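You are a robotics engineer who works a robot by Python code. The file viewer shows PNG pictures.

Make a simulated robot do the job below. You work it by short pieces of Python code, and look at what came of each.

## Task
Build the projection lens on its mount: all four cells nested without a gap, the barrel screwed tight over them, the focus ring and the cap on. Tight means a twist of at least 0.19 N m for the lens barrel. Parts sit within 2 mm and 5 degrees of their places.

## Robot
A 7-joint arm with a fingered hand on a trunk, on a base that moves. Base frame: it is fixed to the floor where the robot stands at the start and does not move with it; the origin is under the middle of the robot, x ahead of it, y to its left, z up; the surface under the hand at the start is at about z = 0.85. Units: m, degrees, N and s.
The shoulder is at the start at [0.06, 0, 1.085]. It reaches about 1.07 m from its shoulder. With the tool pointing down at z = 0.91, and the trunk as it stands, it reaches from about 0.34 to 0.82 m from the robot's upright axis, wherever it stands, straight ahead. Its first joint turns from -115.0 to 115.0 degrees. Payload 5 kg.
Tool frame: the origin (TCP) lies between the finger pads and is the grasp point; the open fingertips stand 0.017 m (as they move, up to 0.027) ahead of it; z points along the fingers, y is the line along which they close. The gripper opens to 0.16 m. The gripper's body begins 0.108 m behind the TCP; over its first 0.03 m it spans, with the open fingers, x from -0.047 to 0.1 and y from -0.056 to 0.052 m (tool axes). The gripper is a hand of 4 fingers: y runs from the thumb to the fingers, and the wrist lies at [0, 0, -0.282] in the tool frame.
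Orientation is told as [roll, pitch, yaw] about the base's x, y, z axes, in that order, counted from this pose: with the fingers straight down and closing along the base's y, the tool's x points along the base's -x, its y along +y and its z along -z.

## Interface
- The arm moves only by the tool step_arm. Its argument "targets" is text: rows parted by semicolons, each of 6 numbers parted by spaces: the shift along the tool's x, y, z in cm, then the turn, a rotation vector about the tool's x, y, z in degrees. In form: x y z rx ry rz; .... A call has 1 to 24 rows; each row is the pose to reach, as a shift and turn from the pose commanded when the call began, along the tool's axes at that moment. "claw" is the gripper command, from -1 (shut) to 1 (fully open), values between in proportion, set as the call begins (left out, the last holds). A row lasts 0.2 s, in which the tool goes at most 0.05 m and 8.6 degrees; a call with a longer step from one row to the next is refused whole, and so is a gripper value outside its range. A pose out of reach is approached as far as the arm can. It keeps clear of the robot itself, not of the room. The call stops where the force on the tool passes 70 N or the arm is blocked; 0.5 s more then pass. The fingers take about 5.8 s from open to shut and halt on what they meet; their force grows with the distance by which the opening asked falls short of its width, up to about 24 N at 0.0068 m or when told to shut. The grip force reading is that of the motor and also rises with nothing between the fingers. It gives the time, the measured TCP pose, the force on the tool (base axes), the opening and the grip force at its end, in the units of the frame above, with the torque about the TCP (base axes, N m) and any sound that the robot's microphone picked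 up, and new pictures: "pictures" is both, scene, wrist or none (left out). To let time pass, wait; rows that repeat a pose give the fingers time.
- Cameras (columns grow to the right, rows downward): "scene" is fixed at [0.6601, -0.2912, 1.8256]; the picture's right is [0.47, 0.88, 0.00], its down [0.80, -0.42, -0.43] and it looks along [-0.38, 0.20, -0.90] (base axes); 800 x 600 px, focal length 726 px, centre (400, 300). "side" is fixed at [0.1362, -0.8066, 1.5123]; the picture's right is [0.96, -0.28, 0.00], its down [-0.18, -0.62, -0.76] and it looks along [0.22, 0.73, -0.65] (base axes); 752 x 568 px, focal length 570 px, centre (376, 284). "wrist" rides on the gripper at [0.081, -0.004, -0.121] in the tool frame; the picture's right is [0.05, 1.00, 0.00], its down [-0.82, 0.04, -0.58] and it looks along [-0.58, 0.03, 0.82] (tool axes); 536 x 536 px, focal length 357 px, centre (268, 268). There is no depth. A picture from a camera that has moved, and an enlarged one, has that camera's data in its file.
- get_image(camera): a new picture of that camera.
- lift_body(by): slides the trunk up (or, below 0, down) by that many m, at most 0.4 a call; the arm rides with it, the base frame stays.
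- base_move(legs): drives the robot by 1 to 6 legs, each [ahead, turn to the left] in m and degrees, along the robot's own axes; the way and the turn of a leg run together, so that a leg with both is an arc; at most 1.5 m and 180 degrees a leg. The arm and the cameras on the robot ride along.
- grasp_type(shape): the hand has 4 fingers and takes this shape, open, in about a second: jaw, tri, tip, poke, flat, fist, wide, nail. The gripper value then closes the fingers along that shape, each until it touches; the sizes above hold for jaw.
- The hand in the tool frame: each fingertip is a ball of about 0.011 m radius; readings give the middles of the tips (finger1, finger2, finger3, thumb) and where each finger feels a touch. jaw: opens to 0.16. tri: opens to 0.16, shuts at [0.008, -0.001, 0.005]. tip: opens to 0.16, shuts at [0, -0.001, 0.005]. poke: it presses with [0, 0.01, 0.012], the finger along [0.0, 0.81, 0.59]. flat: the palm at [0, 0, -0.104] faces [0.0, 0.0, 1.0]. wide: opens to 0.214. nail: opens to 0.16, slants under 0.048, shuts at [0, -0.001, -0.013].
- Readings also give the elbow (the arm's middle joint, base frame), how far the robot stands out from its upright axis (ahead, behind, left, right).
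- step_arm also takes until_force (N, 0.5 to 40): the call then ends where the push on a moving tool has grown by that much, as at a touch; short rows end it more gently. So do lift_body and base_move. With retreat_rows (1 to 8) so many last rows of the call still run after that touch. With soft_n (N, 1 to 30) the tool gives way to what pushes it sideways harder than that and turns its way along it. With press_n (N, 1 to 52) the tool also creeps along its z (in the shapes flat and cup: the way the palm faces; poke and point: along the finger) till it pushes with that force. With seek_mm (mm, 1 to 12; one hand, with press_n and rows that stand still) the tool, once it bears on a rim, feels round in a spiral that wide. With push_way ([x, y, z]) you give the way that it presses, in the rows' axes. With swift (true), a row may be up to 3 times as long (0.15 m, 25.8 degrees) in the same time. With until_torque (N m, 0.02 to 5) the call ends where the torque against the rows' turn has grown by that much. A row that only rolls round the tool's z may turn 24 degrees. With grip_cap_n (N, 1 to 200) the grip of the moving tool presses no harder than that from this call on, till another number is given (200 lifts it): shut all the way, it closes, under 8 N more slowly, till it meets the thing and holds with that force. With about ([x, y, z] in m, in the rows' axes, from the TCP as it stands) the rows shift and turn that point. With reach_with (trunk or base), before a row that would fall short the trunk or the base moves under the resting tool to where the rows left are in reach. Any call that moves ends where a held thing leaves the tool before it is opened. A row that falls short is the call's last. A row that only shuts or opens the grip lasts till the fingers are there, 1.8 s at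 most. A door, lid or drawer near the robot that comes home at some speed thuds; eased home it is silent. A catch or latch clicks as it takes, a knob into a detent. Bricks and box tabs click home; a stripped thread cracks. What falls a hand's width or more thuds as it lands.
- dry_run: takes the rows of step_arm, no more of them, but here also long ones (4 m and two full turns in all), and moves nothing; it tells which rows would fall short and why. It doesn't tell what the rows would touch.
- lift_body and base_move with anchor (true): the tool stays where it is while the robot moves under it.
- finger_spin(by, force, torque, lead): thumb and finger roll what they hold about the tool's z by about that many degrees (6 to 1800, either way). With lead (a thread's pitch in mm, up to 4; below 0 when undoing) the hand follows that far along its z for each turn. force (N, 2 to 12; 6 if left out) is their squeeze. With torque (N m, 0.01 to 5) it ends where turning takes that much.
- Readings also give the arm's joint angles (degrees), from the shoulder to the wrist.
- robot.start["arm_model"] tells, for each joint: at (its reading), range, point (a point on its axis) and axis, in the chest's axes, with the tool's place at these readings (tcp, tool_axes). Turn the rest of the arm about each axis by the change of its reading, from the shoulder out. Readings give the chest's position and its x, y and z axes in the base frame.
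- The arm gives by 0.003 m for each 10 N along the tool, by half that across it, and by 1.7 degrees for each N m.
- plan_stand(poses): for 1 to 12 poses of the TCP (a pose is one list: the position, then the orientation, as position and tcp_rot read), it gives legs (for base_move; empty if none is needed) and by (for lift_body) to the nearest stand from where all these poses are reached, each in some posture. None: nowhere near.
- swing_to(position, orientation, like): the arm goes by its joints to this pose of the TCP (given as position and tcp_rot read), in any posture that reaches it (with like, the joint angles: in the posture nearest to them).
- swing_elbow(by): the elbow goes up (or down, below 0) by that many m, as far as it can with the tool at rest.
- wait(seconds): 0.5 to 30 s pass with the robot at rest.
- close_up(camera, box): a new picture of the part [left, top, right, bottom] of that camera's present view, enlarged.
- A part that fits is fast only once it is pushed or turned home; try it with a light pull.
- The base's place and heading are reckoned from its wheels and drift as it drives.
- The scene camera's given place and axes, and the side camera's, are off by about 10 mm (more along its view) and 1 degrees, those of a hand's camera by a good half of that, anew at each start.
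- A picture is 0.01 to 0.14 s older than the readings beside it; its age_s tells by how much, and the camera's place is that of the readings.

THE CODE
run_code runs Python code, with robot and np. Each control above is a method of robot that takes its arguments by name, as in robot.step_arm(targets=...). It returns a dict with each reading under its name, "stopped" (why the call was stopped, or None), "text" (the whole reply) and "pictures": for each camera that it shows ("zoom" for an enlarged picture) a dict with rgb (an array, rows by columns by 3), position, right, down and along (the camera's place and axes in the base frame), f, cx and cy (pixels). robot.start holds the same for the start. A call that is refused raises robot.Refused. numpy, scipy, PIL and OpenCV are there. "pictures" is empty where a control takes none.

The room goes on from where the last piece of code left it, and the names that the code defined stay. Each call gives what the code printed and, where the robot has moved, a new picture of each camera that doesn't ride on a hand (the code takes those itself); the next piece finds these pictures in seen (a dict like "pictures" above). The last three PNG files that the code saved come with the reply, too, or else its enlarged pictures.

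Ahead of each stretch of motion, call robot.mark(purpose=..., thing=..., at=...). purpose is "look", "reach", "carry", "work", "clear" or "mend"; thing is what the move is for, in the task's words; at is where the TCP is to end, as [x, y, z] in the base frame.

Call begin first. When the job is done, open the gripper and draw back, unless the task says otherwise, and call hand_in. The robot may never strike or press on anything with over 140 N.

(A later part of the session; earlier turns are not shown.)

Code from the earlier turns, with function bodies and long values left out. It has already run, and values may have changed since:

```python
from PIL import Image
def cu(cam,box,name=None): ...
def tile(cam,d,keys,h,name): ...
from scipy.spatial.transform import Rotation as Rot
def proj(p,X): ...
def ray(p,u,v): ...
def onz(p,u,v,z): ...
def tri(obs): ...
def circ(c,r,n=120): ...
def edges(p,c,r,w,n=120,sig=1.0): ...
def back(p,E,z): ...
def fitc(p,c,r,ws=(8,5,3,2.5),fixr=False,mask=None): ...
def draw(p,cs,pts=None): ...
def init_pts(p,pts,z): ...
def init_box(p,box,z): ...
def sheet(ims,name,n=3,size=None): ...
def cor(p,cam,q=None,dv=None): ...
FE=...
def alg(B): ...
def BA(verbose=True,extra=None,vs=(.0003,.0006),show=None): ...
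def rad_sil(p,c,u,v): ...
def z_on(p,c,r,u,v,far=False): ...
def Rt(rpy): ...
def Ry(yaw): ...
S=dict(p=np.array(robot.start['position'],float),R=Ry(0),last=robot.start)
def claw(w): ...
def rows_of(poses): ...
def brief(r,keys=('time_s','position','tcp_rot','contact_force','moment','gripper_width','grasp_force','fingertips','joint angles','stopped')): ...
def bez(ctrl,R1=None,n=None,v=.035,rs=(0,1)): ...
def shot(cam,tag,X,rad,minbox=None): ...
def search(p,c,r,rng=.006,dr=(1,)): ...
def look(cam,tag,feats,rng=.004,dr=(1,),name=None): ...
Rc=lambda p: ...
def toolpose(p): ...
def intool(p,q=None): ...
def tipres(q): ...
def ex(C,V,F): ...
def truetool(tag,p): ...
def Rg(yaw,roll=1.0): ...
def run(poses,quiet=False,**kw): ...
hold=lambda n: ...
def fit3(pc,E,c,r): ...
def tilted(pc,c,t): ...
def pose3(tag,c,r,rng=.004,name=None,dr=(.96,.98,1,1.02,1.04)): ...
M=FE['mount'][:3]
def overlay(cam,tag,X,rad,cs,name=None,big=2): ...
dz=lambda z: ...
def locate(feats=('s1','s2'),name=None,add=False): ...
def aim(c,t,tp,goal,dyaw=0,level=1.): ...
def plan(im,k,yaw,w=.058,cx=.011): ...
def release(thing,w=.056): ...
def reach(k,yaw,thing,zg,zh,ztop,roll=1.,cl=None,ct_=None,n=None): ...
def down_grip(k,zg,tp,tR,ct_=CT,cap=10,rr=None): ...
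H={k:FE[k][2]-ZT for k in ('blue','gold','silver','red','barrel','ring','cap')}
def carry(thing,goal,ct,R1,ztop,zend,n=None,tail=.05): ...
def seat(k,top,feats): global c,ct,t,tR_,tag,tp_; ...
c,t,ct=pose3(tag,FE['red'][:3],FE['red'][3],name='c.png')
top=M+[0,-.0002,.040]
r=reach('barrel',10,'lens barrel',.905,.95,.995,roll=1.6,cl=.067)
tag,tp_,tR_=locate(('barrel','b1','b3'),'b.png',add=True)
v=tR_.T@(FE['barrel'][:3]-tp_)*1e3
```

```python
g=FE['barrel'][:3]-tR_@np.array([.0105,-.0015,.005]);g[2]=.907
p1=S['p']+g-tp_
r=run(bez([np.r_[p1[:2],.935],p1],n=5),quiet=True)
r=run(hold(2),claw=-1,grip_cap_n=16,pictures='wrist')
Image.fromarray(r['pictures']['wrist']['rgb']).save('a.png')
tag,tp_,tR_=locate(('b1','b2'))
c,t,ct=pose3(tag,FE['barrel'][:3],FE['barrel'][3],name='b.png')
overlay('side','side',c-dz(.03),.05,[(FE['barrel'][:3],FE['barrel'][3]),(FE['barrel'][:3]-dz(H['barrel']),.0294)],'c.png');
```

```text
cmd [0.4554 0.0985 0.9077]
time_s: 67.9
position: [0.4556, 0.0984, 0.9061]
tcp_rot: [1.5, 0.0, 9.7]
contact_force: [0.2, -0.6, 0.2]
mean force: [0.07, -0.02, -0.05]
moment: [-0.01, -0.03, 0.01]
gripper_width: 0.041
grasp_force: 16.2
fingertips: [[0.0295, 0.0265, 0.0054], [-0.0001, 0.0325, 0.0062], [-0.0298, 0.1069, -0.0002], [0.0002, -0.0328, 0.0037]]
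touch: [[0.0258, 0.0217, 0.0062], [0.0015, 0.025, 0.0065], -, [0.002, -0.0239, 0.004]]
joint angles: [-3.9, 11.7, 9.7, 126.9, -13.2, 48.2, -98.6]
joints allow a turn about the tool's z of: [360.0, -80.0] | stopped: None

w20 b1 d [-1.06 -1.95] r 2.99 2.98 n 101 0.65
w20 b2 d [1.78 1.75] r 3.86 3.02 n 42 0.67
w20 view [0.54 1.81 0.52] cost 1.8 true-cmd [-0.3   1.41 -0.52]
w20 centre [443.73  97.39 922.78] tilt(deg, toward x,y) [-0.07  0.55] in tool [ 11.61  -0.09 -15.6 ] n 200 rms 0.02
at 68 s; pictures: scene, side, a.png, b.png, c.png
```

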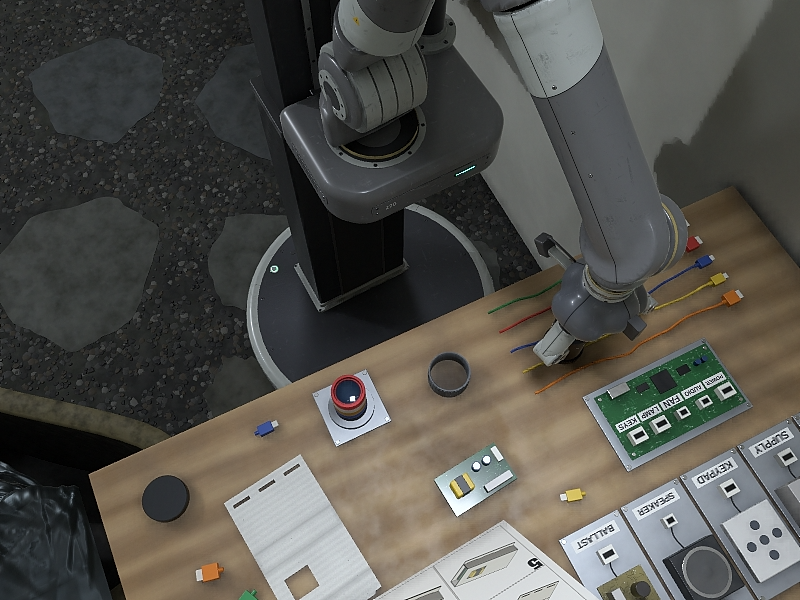

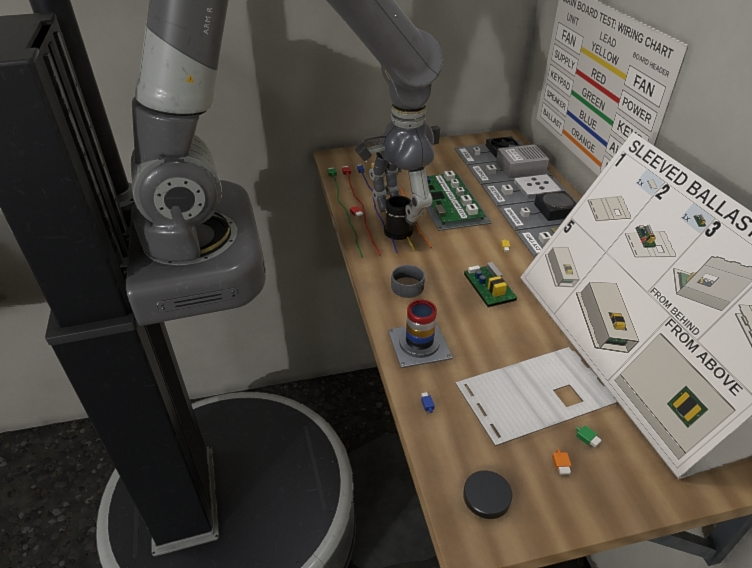

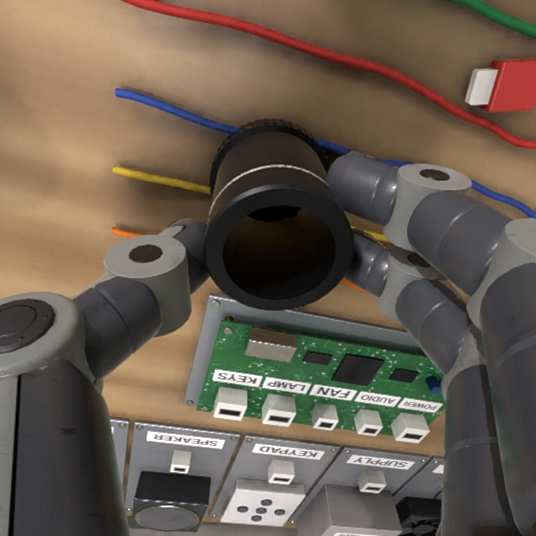

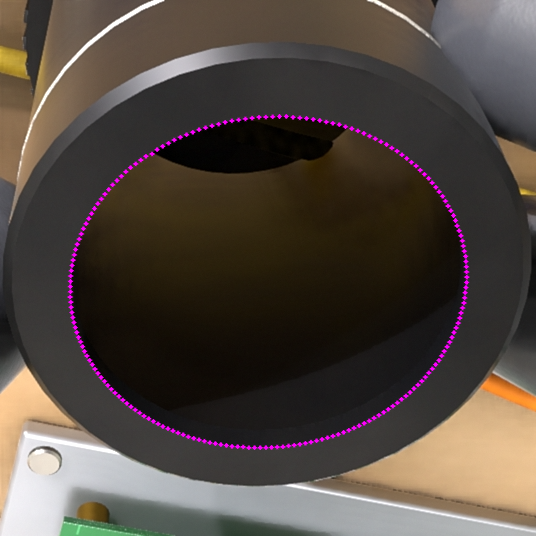

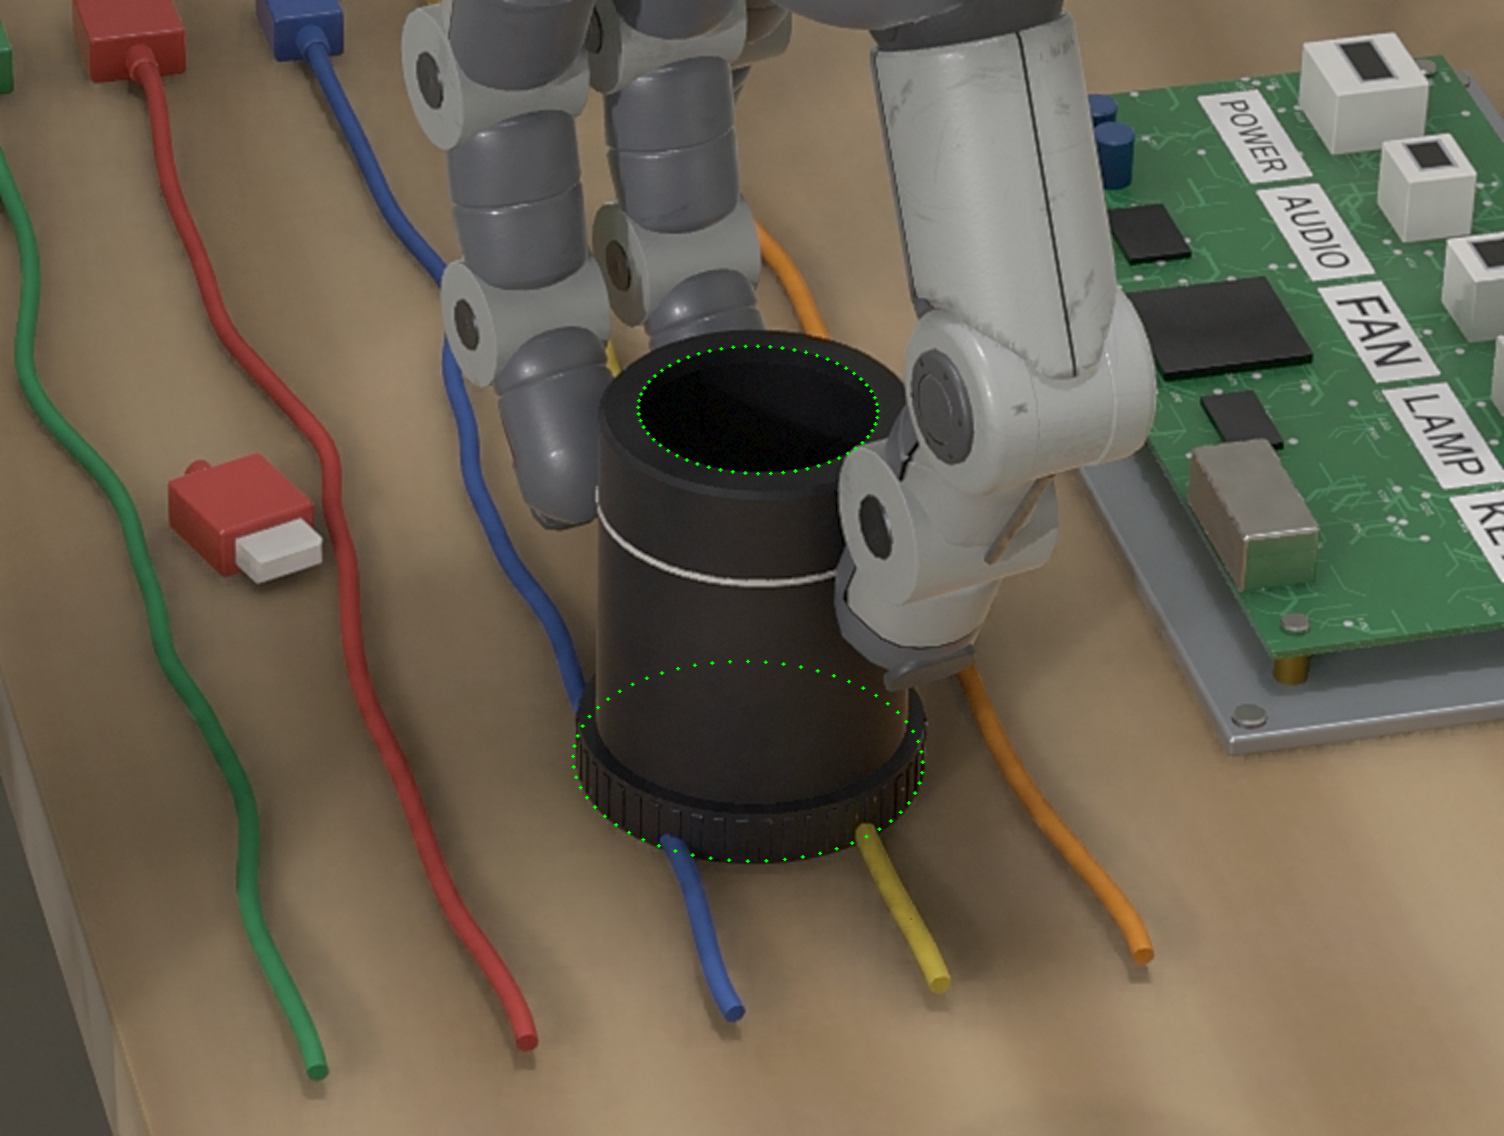

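```python
OFF=np.array([-.0005,.0029,.0015]);RB=.01943
top=M+[.0002,-.0003,.052]
r=carry('lens barrel',top+dz(H['barrel']+.010),ct,Rt([2.0,0,10]),1.035,-.07,tail=.035)
tag,tp_,tR_=locate(('s1','s2'),'a.png')
c,t,ct=pose3(tag,tp_+tR_@ct,RB);nb=np.r_[t,1.];bot=c-nb*H['barrel'];print('top',(c-top)*1e3,'bottom',(bot-top)*1e3)
red=M+[.00035,-.00045,.052]
cs=[(c,RB),(bot,.0294),(bot+nb*.0088,.0290),(red,FE['red'][3]),(M-dz(.0137),.0316)]
overlay('side','side',top+dz(.03),.055,cs,'b.png');overlay('wrist',tag,top,.05,cs,'c.png');
```

```text
cmd [ 0.3912 -0.2129  0.992 ]
time_s: 72.0
position: [0.3901, -0.213, 0.9897]
tcp_rot: [1.9, -0.2, 9.9]
contact_force: [0.2, 0.7, -1.5]
moment: [0.0, 0.01, -0.02]
gripper_width: 0.041
grasp_force: 16.2
fingertips: [[0.0295, 0.0265, 0.0054], [0.0002, 0.0319, 0.0055], [-0.0306, 0.0986, 0.0026], [0.0002, -0.0328, 0.0037]]
touch: [[0.0257, 0.0207, 0.0063], [0.0021, 0.0252, 0.0061], -, [0.0025, -0.0237, 0.0041]]
joint angles: [19.0, 2.5, -15.1, 123.3, -15.0, 65.0, -153.2]
joints allow a turn about the tool's z of: [320.0, -20.0] | stopped: None

w21 s1 d [-0.96 -1.11] r 3.02 3.07 n 120 0.39
w21 s2 d [-1.04 -1.14] r 2.84 2.97 n 110 0.61
w21 view [0.93 1.05 0.17] cost 1.0 true-cmd [-0.57  2.32 -0.27]
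w21 centre [ 379.41 -213.15 1007.01] tilt(deg, toward x,y) [-0.1   0.37] in tool [ 11.41  -0.06 -15.28] n 200 rms 0.034
top [ 0.0813 -0.476  76.5088] bottom [ 0.2042 -0.9161  7.8841]
at 72 s; pictures: scene, side, a.png, b.png, c.png
```

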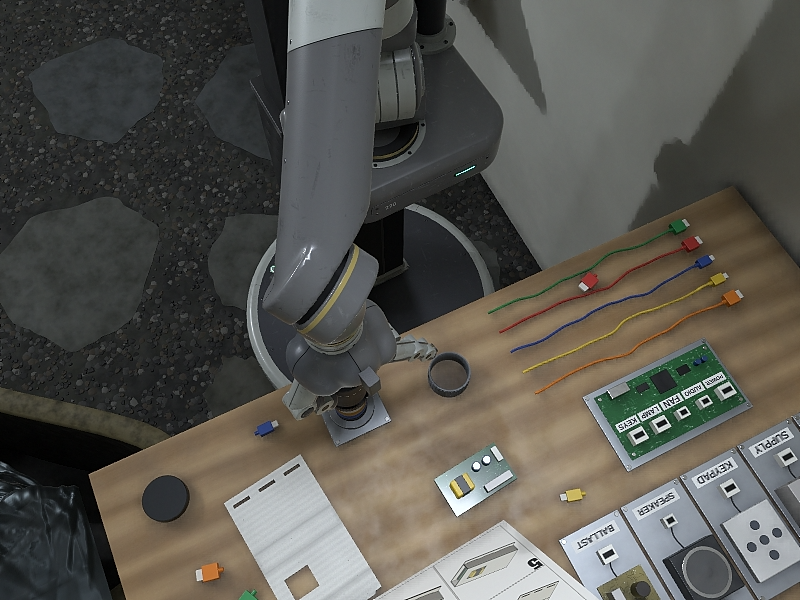

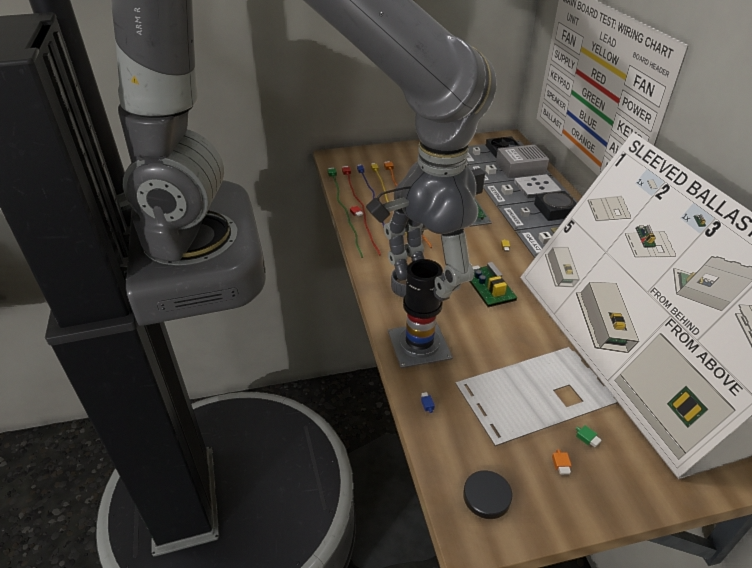

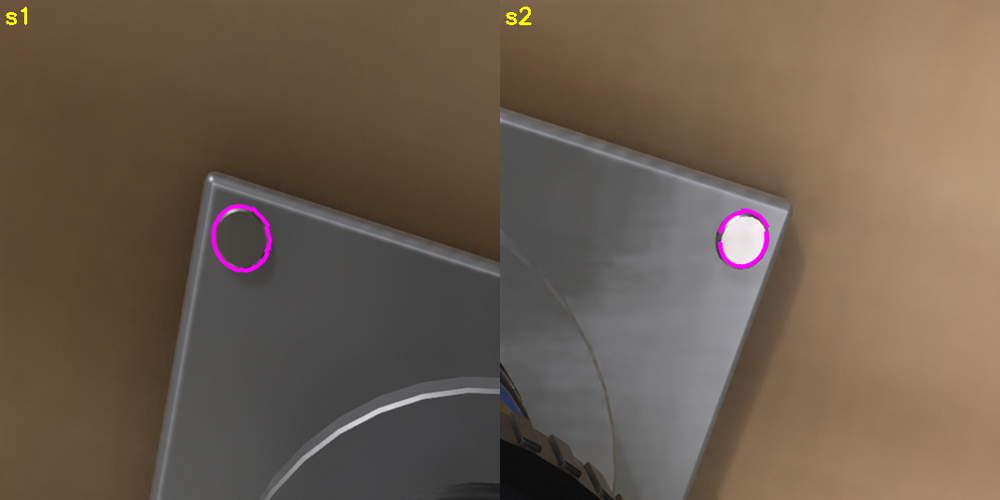

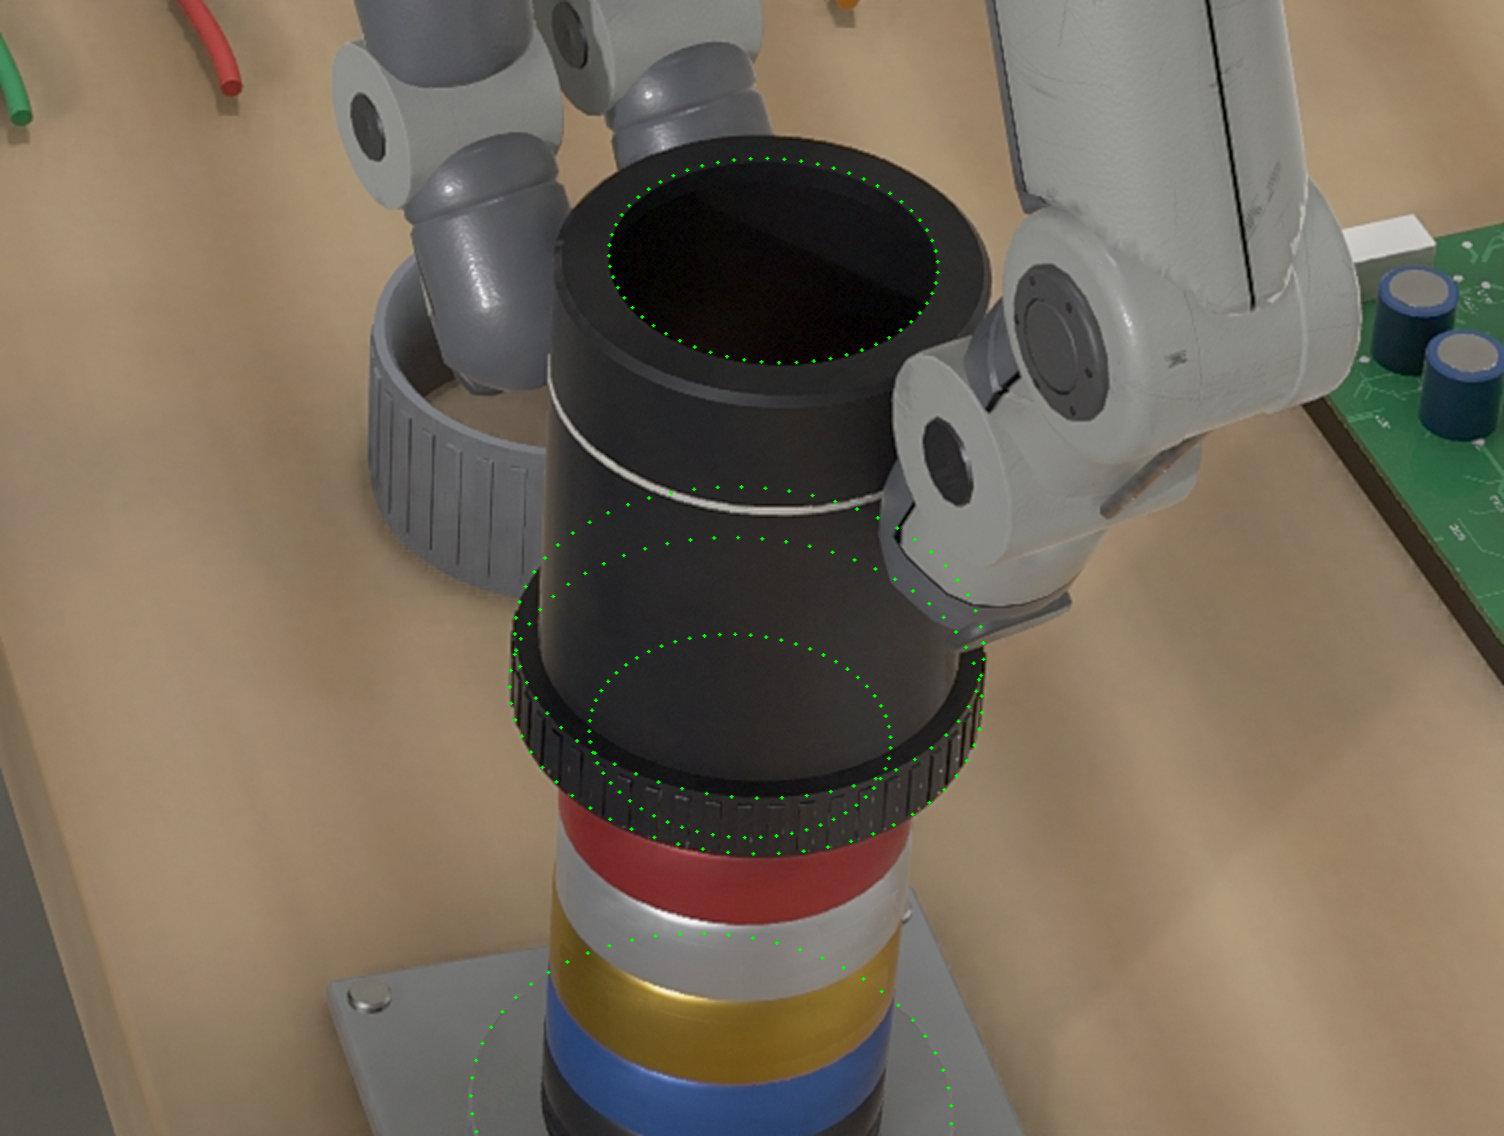

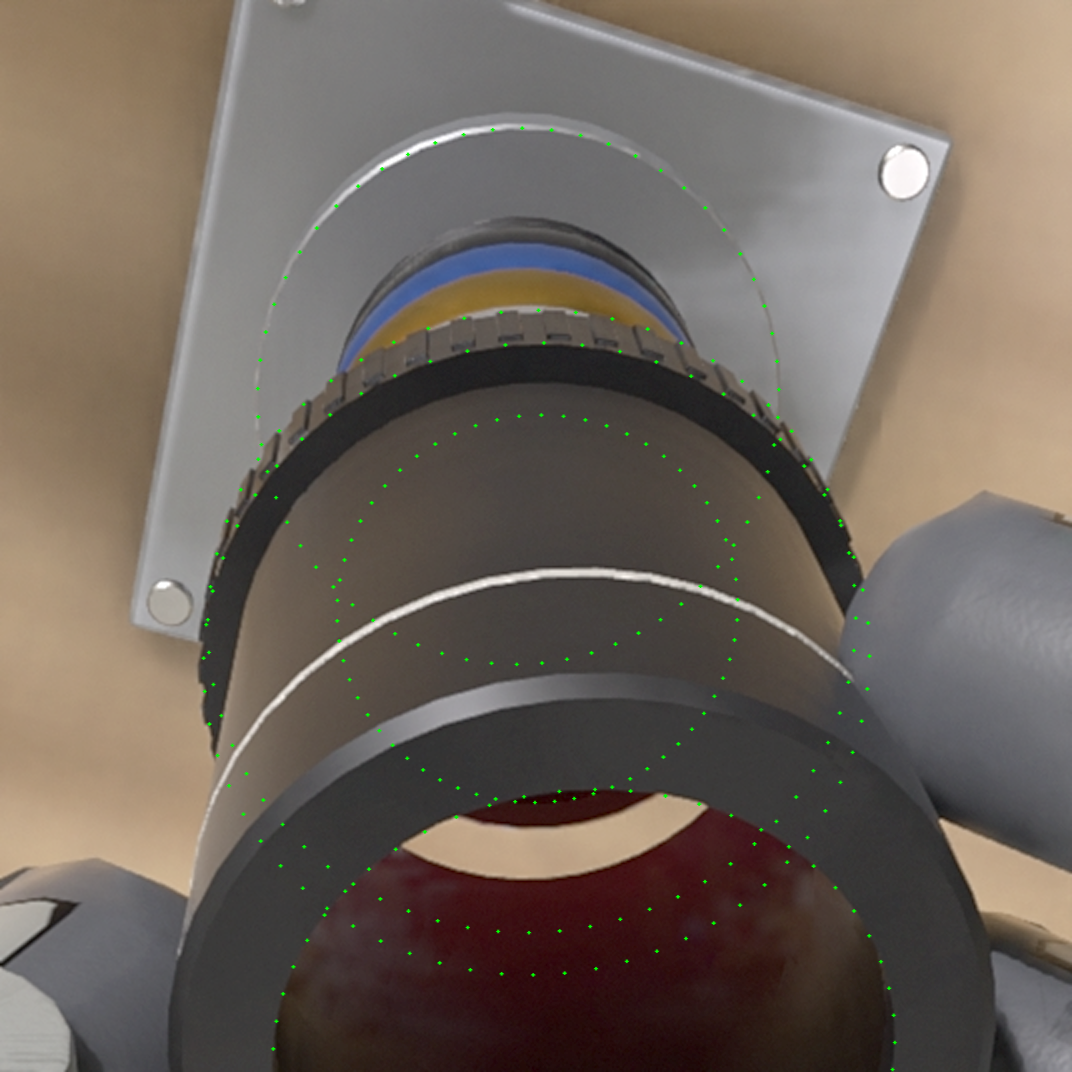

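```python
def barrel_state(feats=('s1','s2','s4')):
    global tag,tp_,tR_,c,t,ct,bot,nb
    tag,tp_,tR_=locate(feats)
    c,t,ct=pose3(tag,tp_+tR_@ct,RB);nb=np.r_[t,1.];bot=c-nb*H['barrel'];print('rel mount: top',((c-M)*1e3).round(2),'bottom',((bot-M)*1e3).round(2))
p1,R1=aim(c,t,tp_,top+dz(H['barrel']+.005),0,1)
r=run([(p1-dz(z/1000),R1) for z in (0,2.5,5,7.5,10,14,18,22,26,30)],until_force=2.5)
barrel_state()
if not r['stopped'] and np.linalg.norm((bot-M)[:2])<.002:
    p1,R1=aim(c,t,tp_,np.r_[M[:2],c[2]],0,1)
    r=run([(p1-dz(z/1000),R1) for z in (3,7,11,15,19,23,26,28,30,32,33.5,35,36.5,38,39.5,41,42.5)],until_force=3.0)
    barrel_state()
cs=[(c,RB),(bot,.0294)]
overlay('side','side',M+dz(.02),.05,cs,'b.png');overlay('wrist',tag,top-dz(.01),.05,cs,'c.png');
```

```text
cmd [ 0.391  -0.2124  0.9591]
time_s: 74.5
position: [0.3909, -0.211, 0.9585]
tcp_rot: [2.2, 0.0, 9.9]
contact_force: [0.0, -1.1, -0.5]
moment: [0.0, -0.02, -0.02]
gripper_width: 0.0409
grasp_force: 16.2
fingertips: [[0.0295, 0.0265, 0.0054], [0.0002, 0.0319, 0.0055], [-0.0306, 0.0986, 0.0026], [0.0002, -0.0328, 0.0037]]
touch: [[0.0255, 0.0214, 0.0065], [0.0016, 0.0255, 0.0056], -, [0.0025, -0.0242, 0.0039]]
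joint angles: [19.2, 5.7, -15.1, 125.1, -12.2, 59.7, -152.6]
joints allow a turn about the tool's z of: [330.0, -20.0] | stopped: None

w22 s1 d [-0.64 -0.89] r 3.0 3.07 n 117 0.29
w22 s2 d [-0.62 -1.17] r 2.85 2.97 n 108 0.59
w22 s4 d [-1.04 -1.09] r 2.87 2.8 n 104 0.58
w22 view [0.58 0.97 0.66] cost 1.2 true-cmd [-0.23  2.07  0.47]
w22 centre [ 379.76 -212.9   974.88] tilt(deg, toward x,y) [0.3  0.04] in tool [ 11.38  -0.06 -15.25] n 200 rms 0.015
rel mount: top [ 0.63 -0.52 96.39] bottom [ 0.26 -0.57 27.76]
(z resynced)
cmd [ 0.3905 -0.2118  0.9213]
time_s: 78.0
position: [0.3907, -0.2118, 0.9213]
tcp_rot: [2.3, -0.2, 9.9]
contact_force: [-1.2, -0.1, 0.2]
moment: [-0.2, -0.12, 0.02]
gripper_width: 0.0401
grasp_force: 15.9
fingertips: [[0.0295, 0.0265, 0.0054], [0.0002, 0.0319, 0.0055], [-0.0306, 0.0986, 0.0026], [0.0004, -0.0336, 0.0047]]
touch: [[0.0252, 0.0199, 0.0053], [0.0017, 0.0235, 0.0056], -, [0.0021, -0.0236, 0.0047]]
joint angles: [19.9, 9.1, -14.8, 127.5, -8.2, 52.8, -152.6]
joints allow a turn about the tool's z of: [360.0, -20.0]
stopped in row 15: the force on the tool changed by as much as was asked; the commanded pose now lies on the row's line, as far along as the tool got | stopped: stopped in row 15: the force on the tool changed by as much as was asked; the commanded pose now lies on the row's line, as far along as the tool got

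w23 s1 d [ 0.28 -2.27] r 2.85 3.07 n 104 0.69
w23 s2 d [ 0.48 -2.29] r 3.1 2.97 n 73 0.83
w23 s4 d [-0.42 -2.3 ] r 2.9 2.8 n 90 0.72
w23 view [-0.23  2.29  0.91] cost 3.0 true-cmd [0.29 2.09 1.95]
w23 centre [ 379.69 -212.55  938.32] tilt(deg, toward x,y) [0.   0.11] in tool [ 11.37  -0.29 -15.13] n 200 rms 0.035
rel mount: top [ 0.55 -0.17 59.82] bottom [ 0.55 -0.31 -8.81]
at 78 s; pictures: scene, side, b.png, c.png
```

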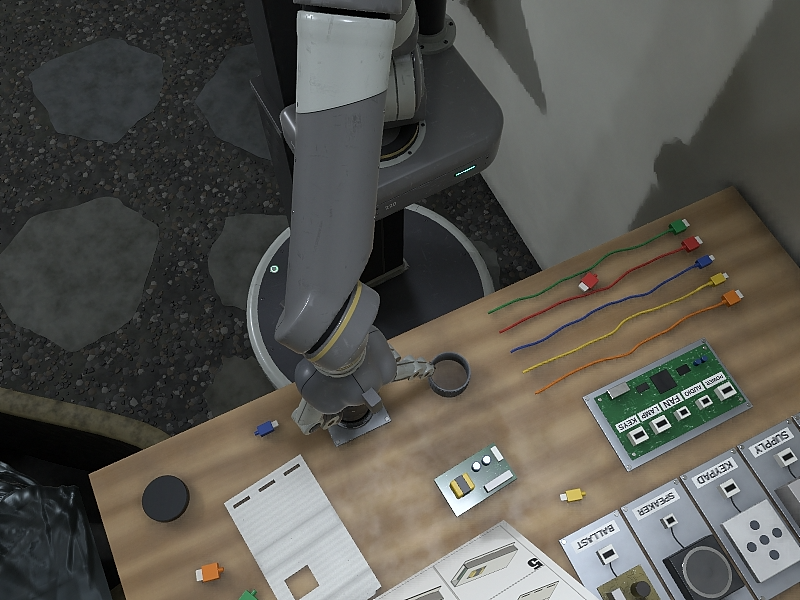

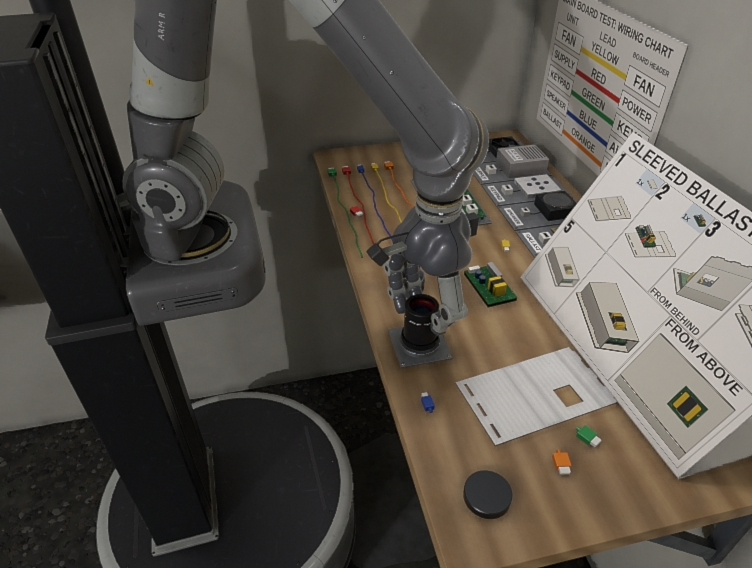

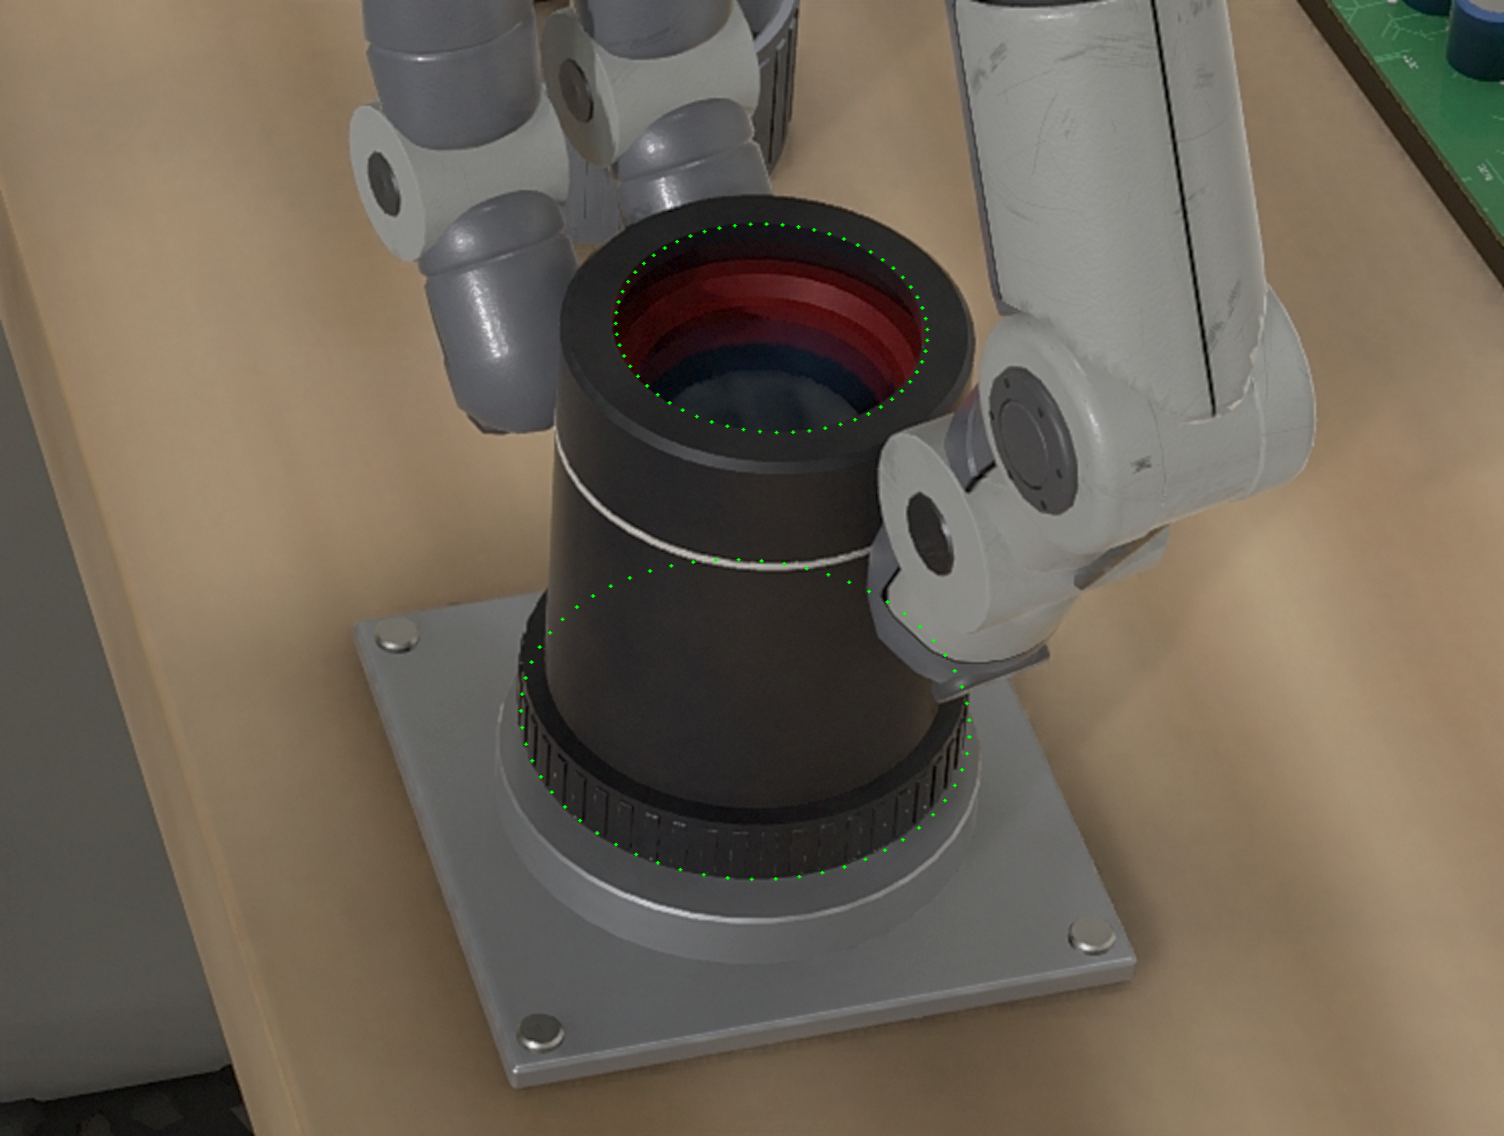

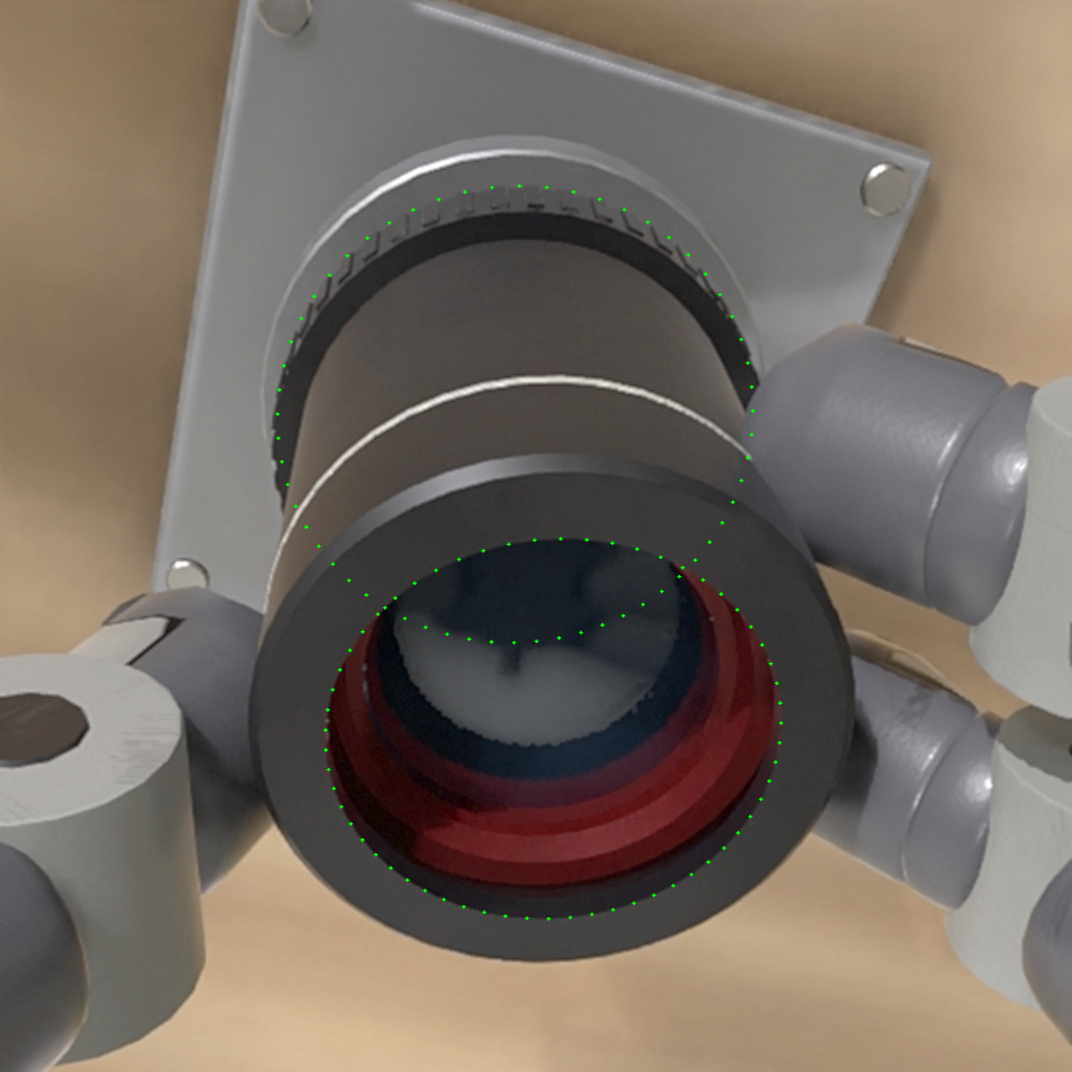

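```python
AB=np.array([.0102,-.0003,.005])
def turn(angles,shift=(0,0,0),**kw):
    R0_,p0=S['R'],S['p'].copy();ax=R0_.T@[0,0,-1.];y0=S['last']['tcp_rot'][2];sh=R0_.T@np.array(shift,float)*100
    rows='; '.join(' '.join('%.4f'%v for v in np.r_[sh*min(1,(i+1)/3),ax*a]) for i,a in enumerate(angles))
    r=robot.step_arm(targets=rows,about=list(AB),**kw);S['last']=r
    a=angles[-1]
    if r['stopped']: a=(y0-r['tcp_rot'][2]+90)%360-90
    S['R']=Rot.from_euler('z',-a,degrees=True).as_matrix()@R0_;S['p']=p0+R0_@AB-S['R']@AB+shift
    if r['stopped'] or 'press_n' in kw: S['p'][2]=r['position'][2]
    print('turned',a,'cmd',S['p']);brief(r)
    F=np.array(r['contact_force']);print('axis torque',r['moment'][2]-np.cross(S['R']@AB,F)[2])
    return r
robot.mark(purpose='work',thing='lens barrel',at=list(S['p']-dz(.0045)))
r=turn([4]+list(np.linspace(12,92,11)),press_n=3,until_torque=.3,pictures='wrist')
Image.fromarray(r['pictures']['wrist']['rgb']).save('a.png')
barrel_state(('s1','s2','s3'))
overlay('side','side',M+dz(.02),.05,[(c,RB),(bot,.0294)],'b.png');
```

```text
turned 92.0 cmd [ 0.382  -0.2237  0.9226]
time_s: 80.8
position: [0.3815, -0.2233, 0.9226]
tcp_rot: [2.0, 0.0, -82.1]
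contact_force: [-3.8, 1.4, 0.2]
moment: [-0.06, 0.19, 0.07]
gripper_width: 0.0401
grasp_force: 15.4
fingertips: [[0.0295, 0.0265, 0.0054], [0.0002, 0.0319, 0.0055], [-0.0306, 0.0986, 0.0026], [0.0004, -0.0336, 0.0047]]
touch: [[0.0256, 0.0209, 0.0061], [0.0015, 0.0238, 0.0056], -, [0.0018, -0.0242, 0.0046]]
joint angles: [11.8, 7.8, -25.1, 129.9, -5.8, 48.8, -62.6]
joints allow a turn about the tool's z of: [350.0, -110.0] | stopped: None

axis torque 0.03386738078315425
w24 s1 d [-0.64  2.64] r 2.79 3.07 n 107 0.66
w24 s2 d [-0.33  2.1 ] r 2.93 2.97 n 120 0.6
w24 s3 d [-0.42  1.54] r 2.73 2.77 n 120 0.62
w24 view [ 0.41 -1.85  0.65] cost 5.3 true-cmd [-0.37 -0.24  1.06]
w24 centre [ 379.11 -212.61  938.87] tilt(deg, toward x,y) [ 0.21 -0.16] in tool [ 11.62  -0.4  -15.23] n 200 rms 0.039
rel mount: top [-0.02 -0.23 60.37] bottom [-0.27 -0.04 -8.26]
at 81 s; pictures: scene, side, a.png, b.png
```

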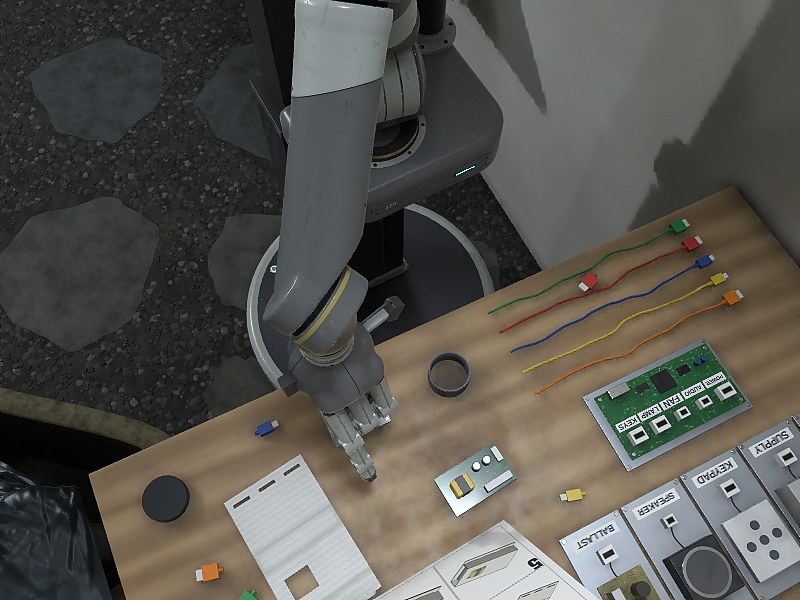

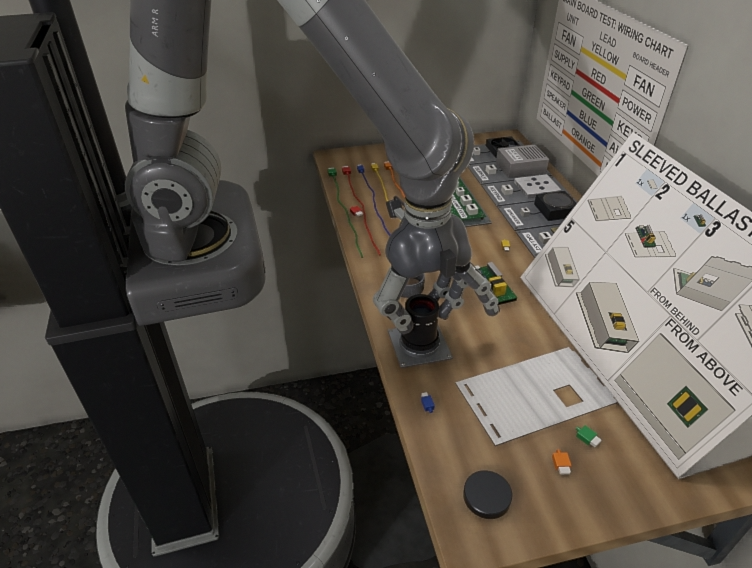

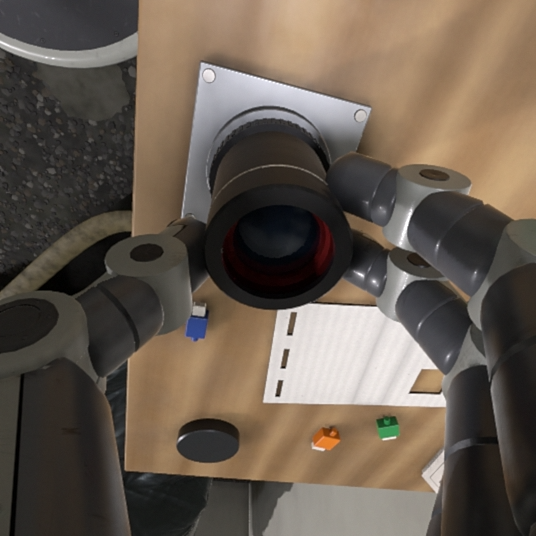

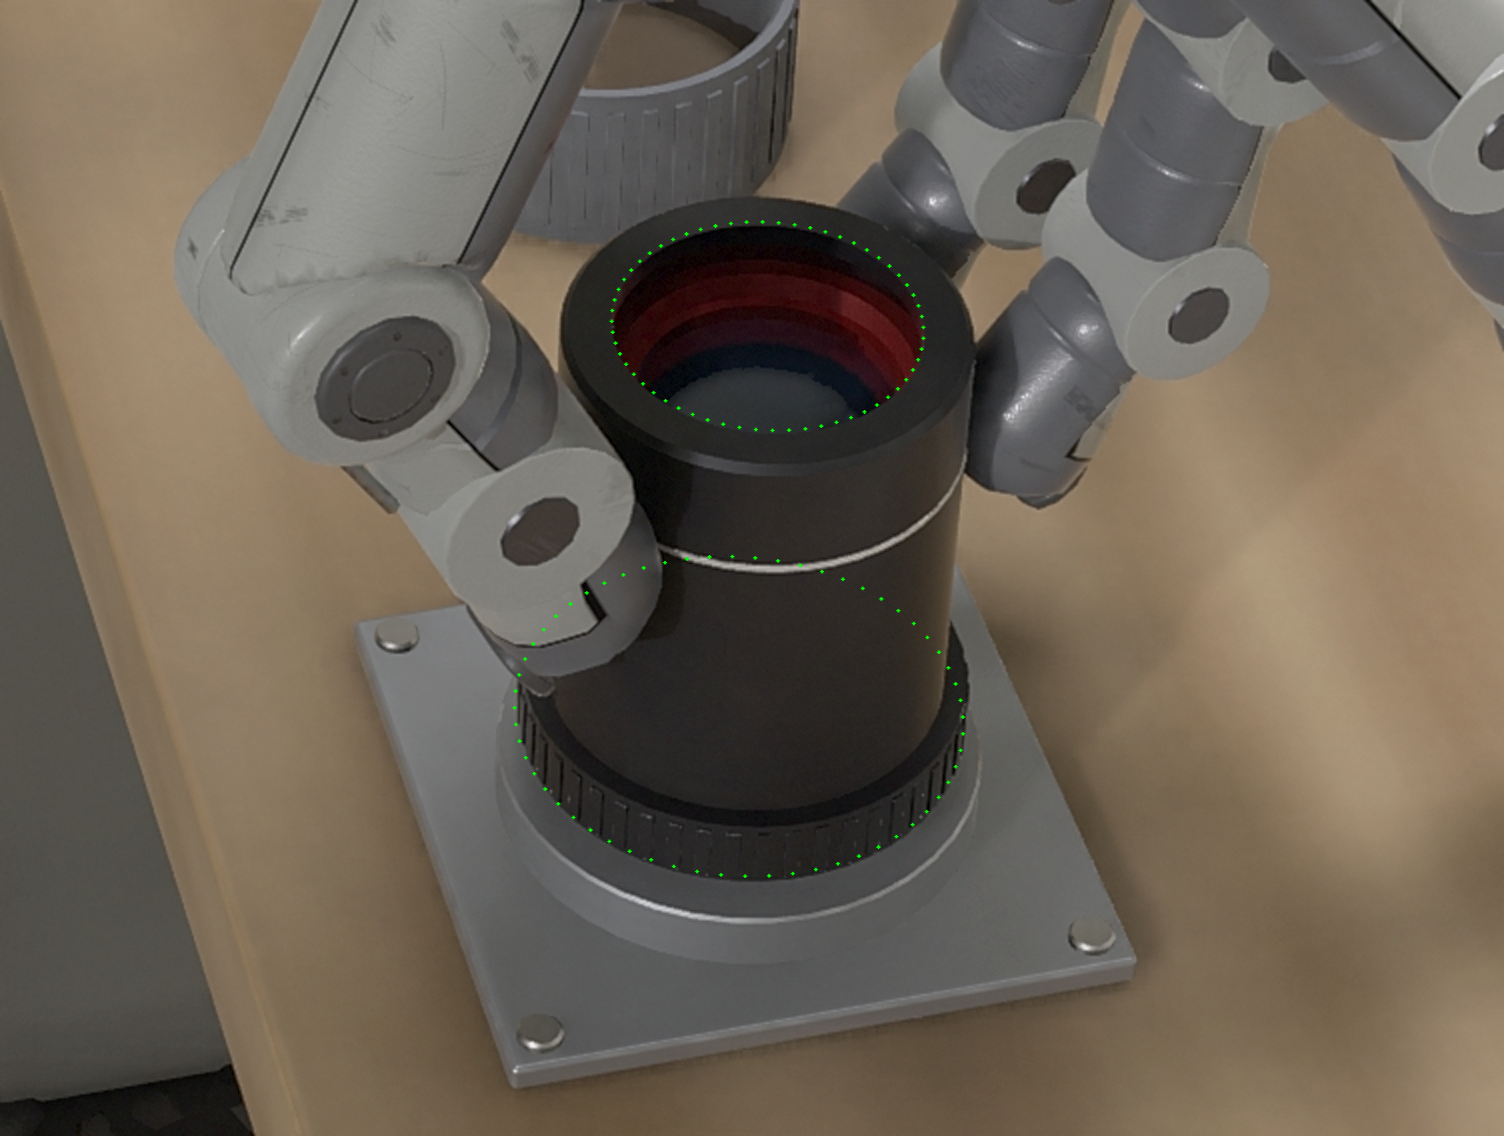

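```python
AX=M+[.0003,-.0002,0];BH=[]
def bheight(name=None):
    p=cu('side',[385,280,461,356]);pc=cor(p,'side');z=BH[-1] if BH else .0596
    c_,r_=search(pc,AX+dz(z),.0193,.003);c_,r_,E,n,s_=fitc(pc,c_,r_,ws=(4,3,2.5))
    d=c_-pc['position'];k=(AX[:2]-pc['position'][:2])@d[:2]/(d[:2]@d[:2]);X=pc['position']+k*d
    BH.append(X[2]-M[2]);print('barrel top over mount',round(BH[-1]*1e3,2),'side off',((X-AX)[:2]*1e3).round(2),n,round(r_*1e3,2))
    if name: Image.fromarray((255*(p['rgb']/255.)**.7).astype(np.uint8)).resize((1504,1136),Image.BICUBIC).save(name)
bheight()
r=turn([4]+list(np.linspace(12,132,16)),shift=np.array([-.0008,.0003,0]),press_n=4,until_torque=.3)
bheight('b.png')
```

```text
barrel top over mount 59.66 side off [-0.24  0.1 ] 118 19.4
turned 132.0 cmd [ 0.3712 -0.2078  0.9215]
time_s: 84.7
position: [0.3706, -0.2056, 0.9215]
tcp_rot: [2.1, -0.4, 145.6]
contact_force: [0.6, 1.9, 3.0]
moment: [0.15, -0.03, 0.1]
gripper_width: 0.0402
grasp_force: 15.9
fingertips: [[0.0295, 0.0265, 0.0054], [0.0002, 0.0319, 0.0055], [-0.0306, 0.0986, 0.0026], [0.0002, -0.0334, 0.0044]]
touch: [[0.0257, 0.0207, 0.0058], [0.0028, 0.0239, 0.0063], -, [0.0015, -0.0241, 0.0047]]
joint angles: [-3.4, 7.6, -37.0, 131.2, -9.7, 50.4, 75.1]
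joints allow a turn about the tool's z of: [220.0, -250.0] | stopped: None

axis torque 0.08050357166043821
barrel top over mount 57.54 side off [ 3.59 -1.51] 50 19.55
at 85 s; pictures: scene, side, b.png
```

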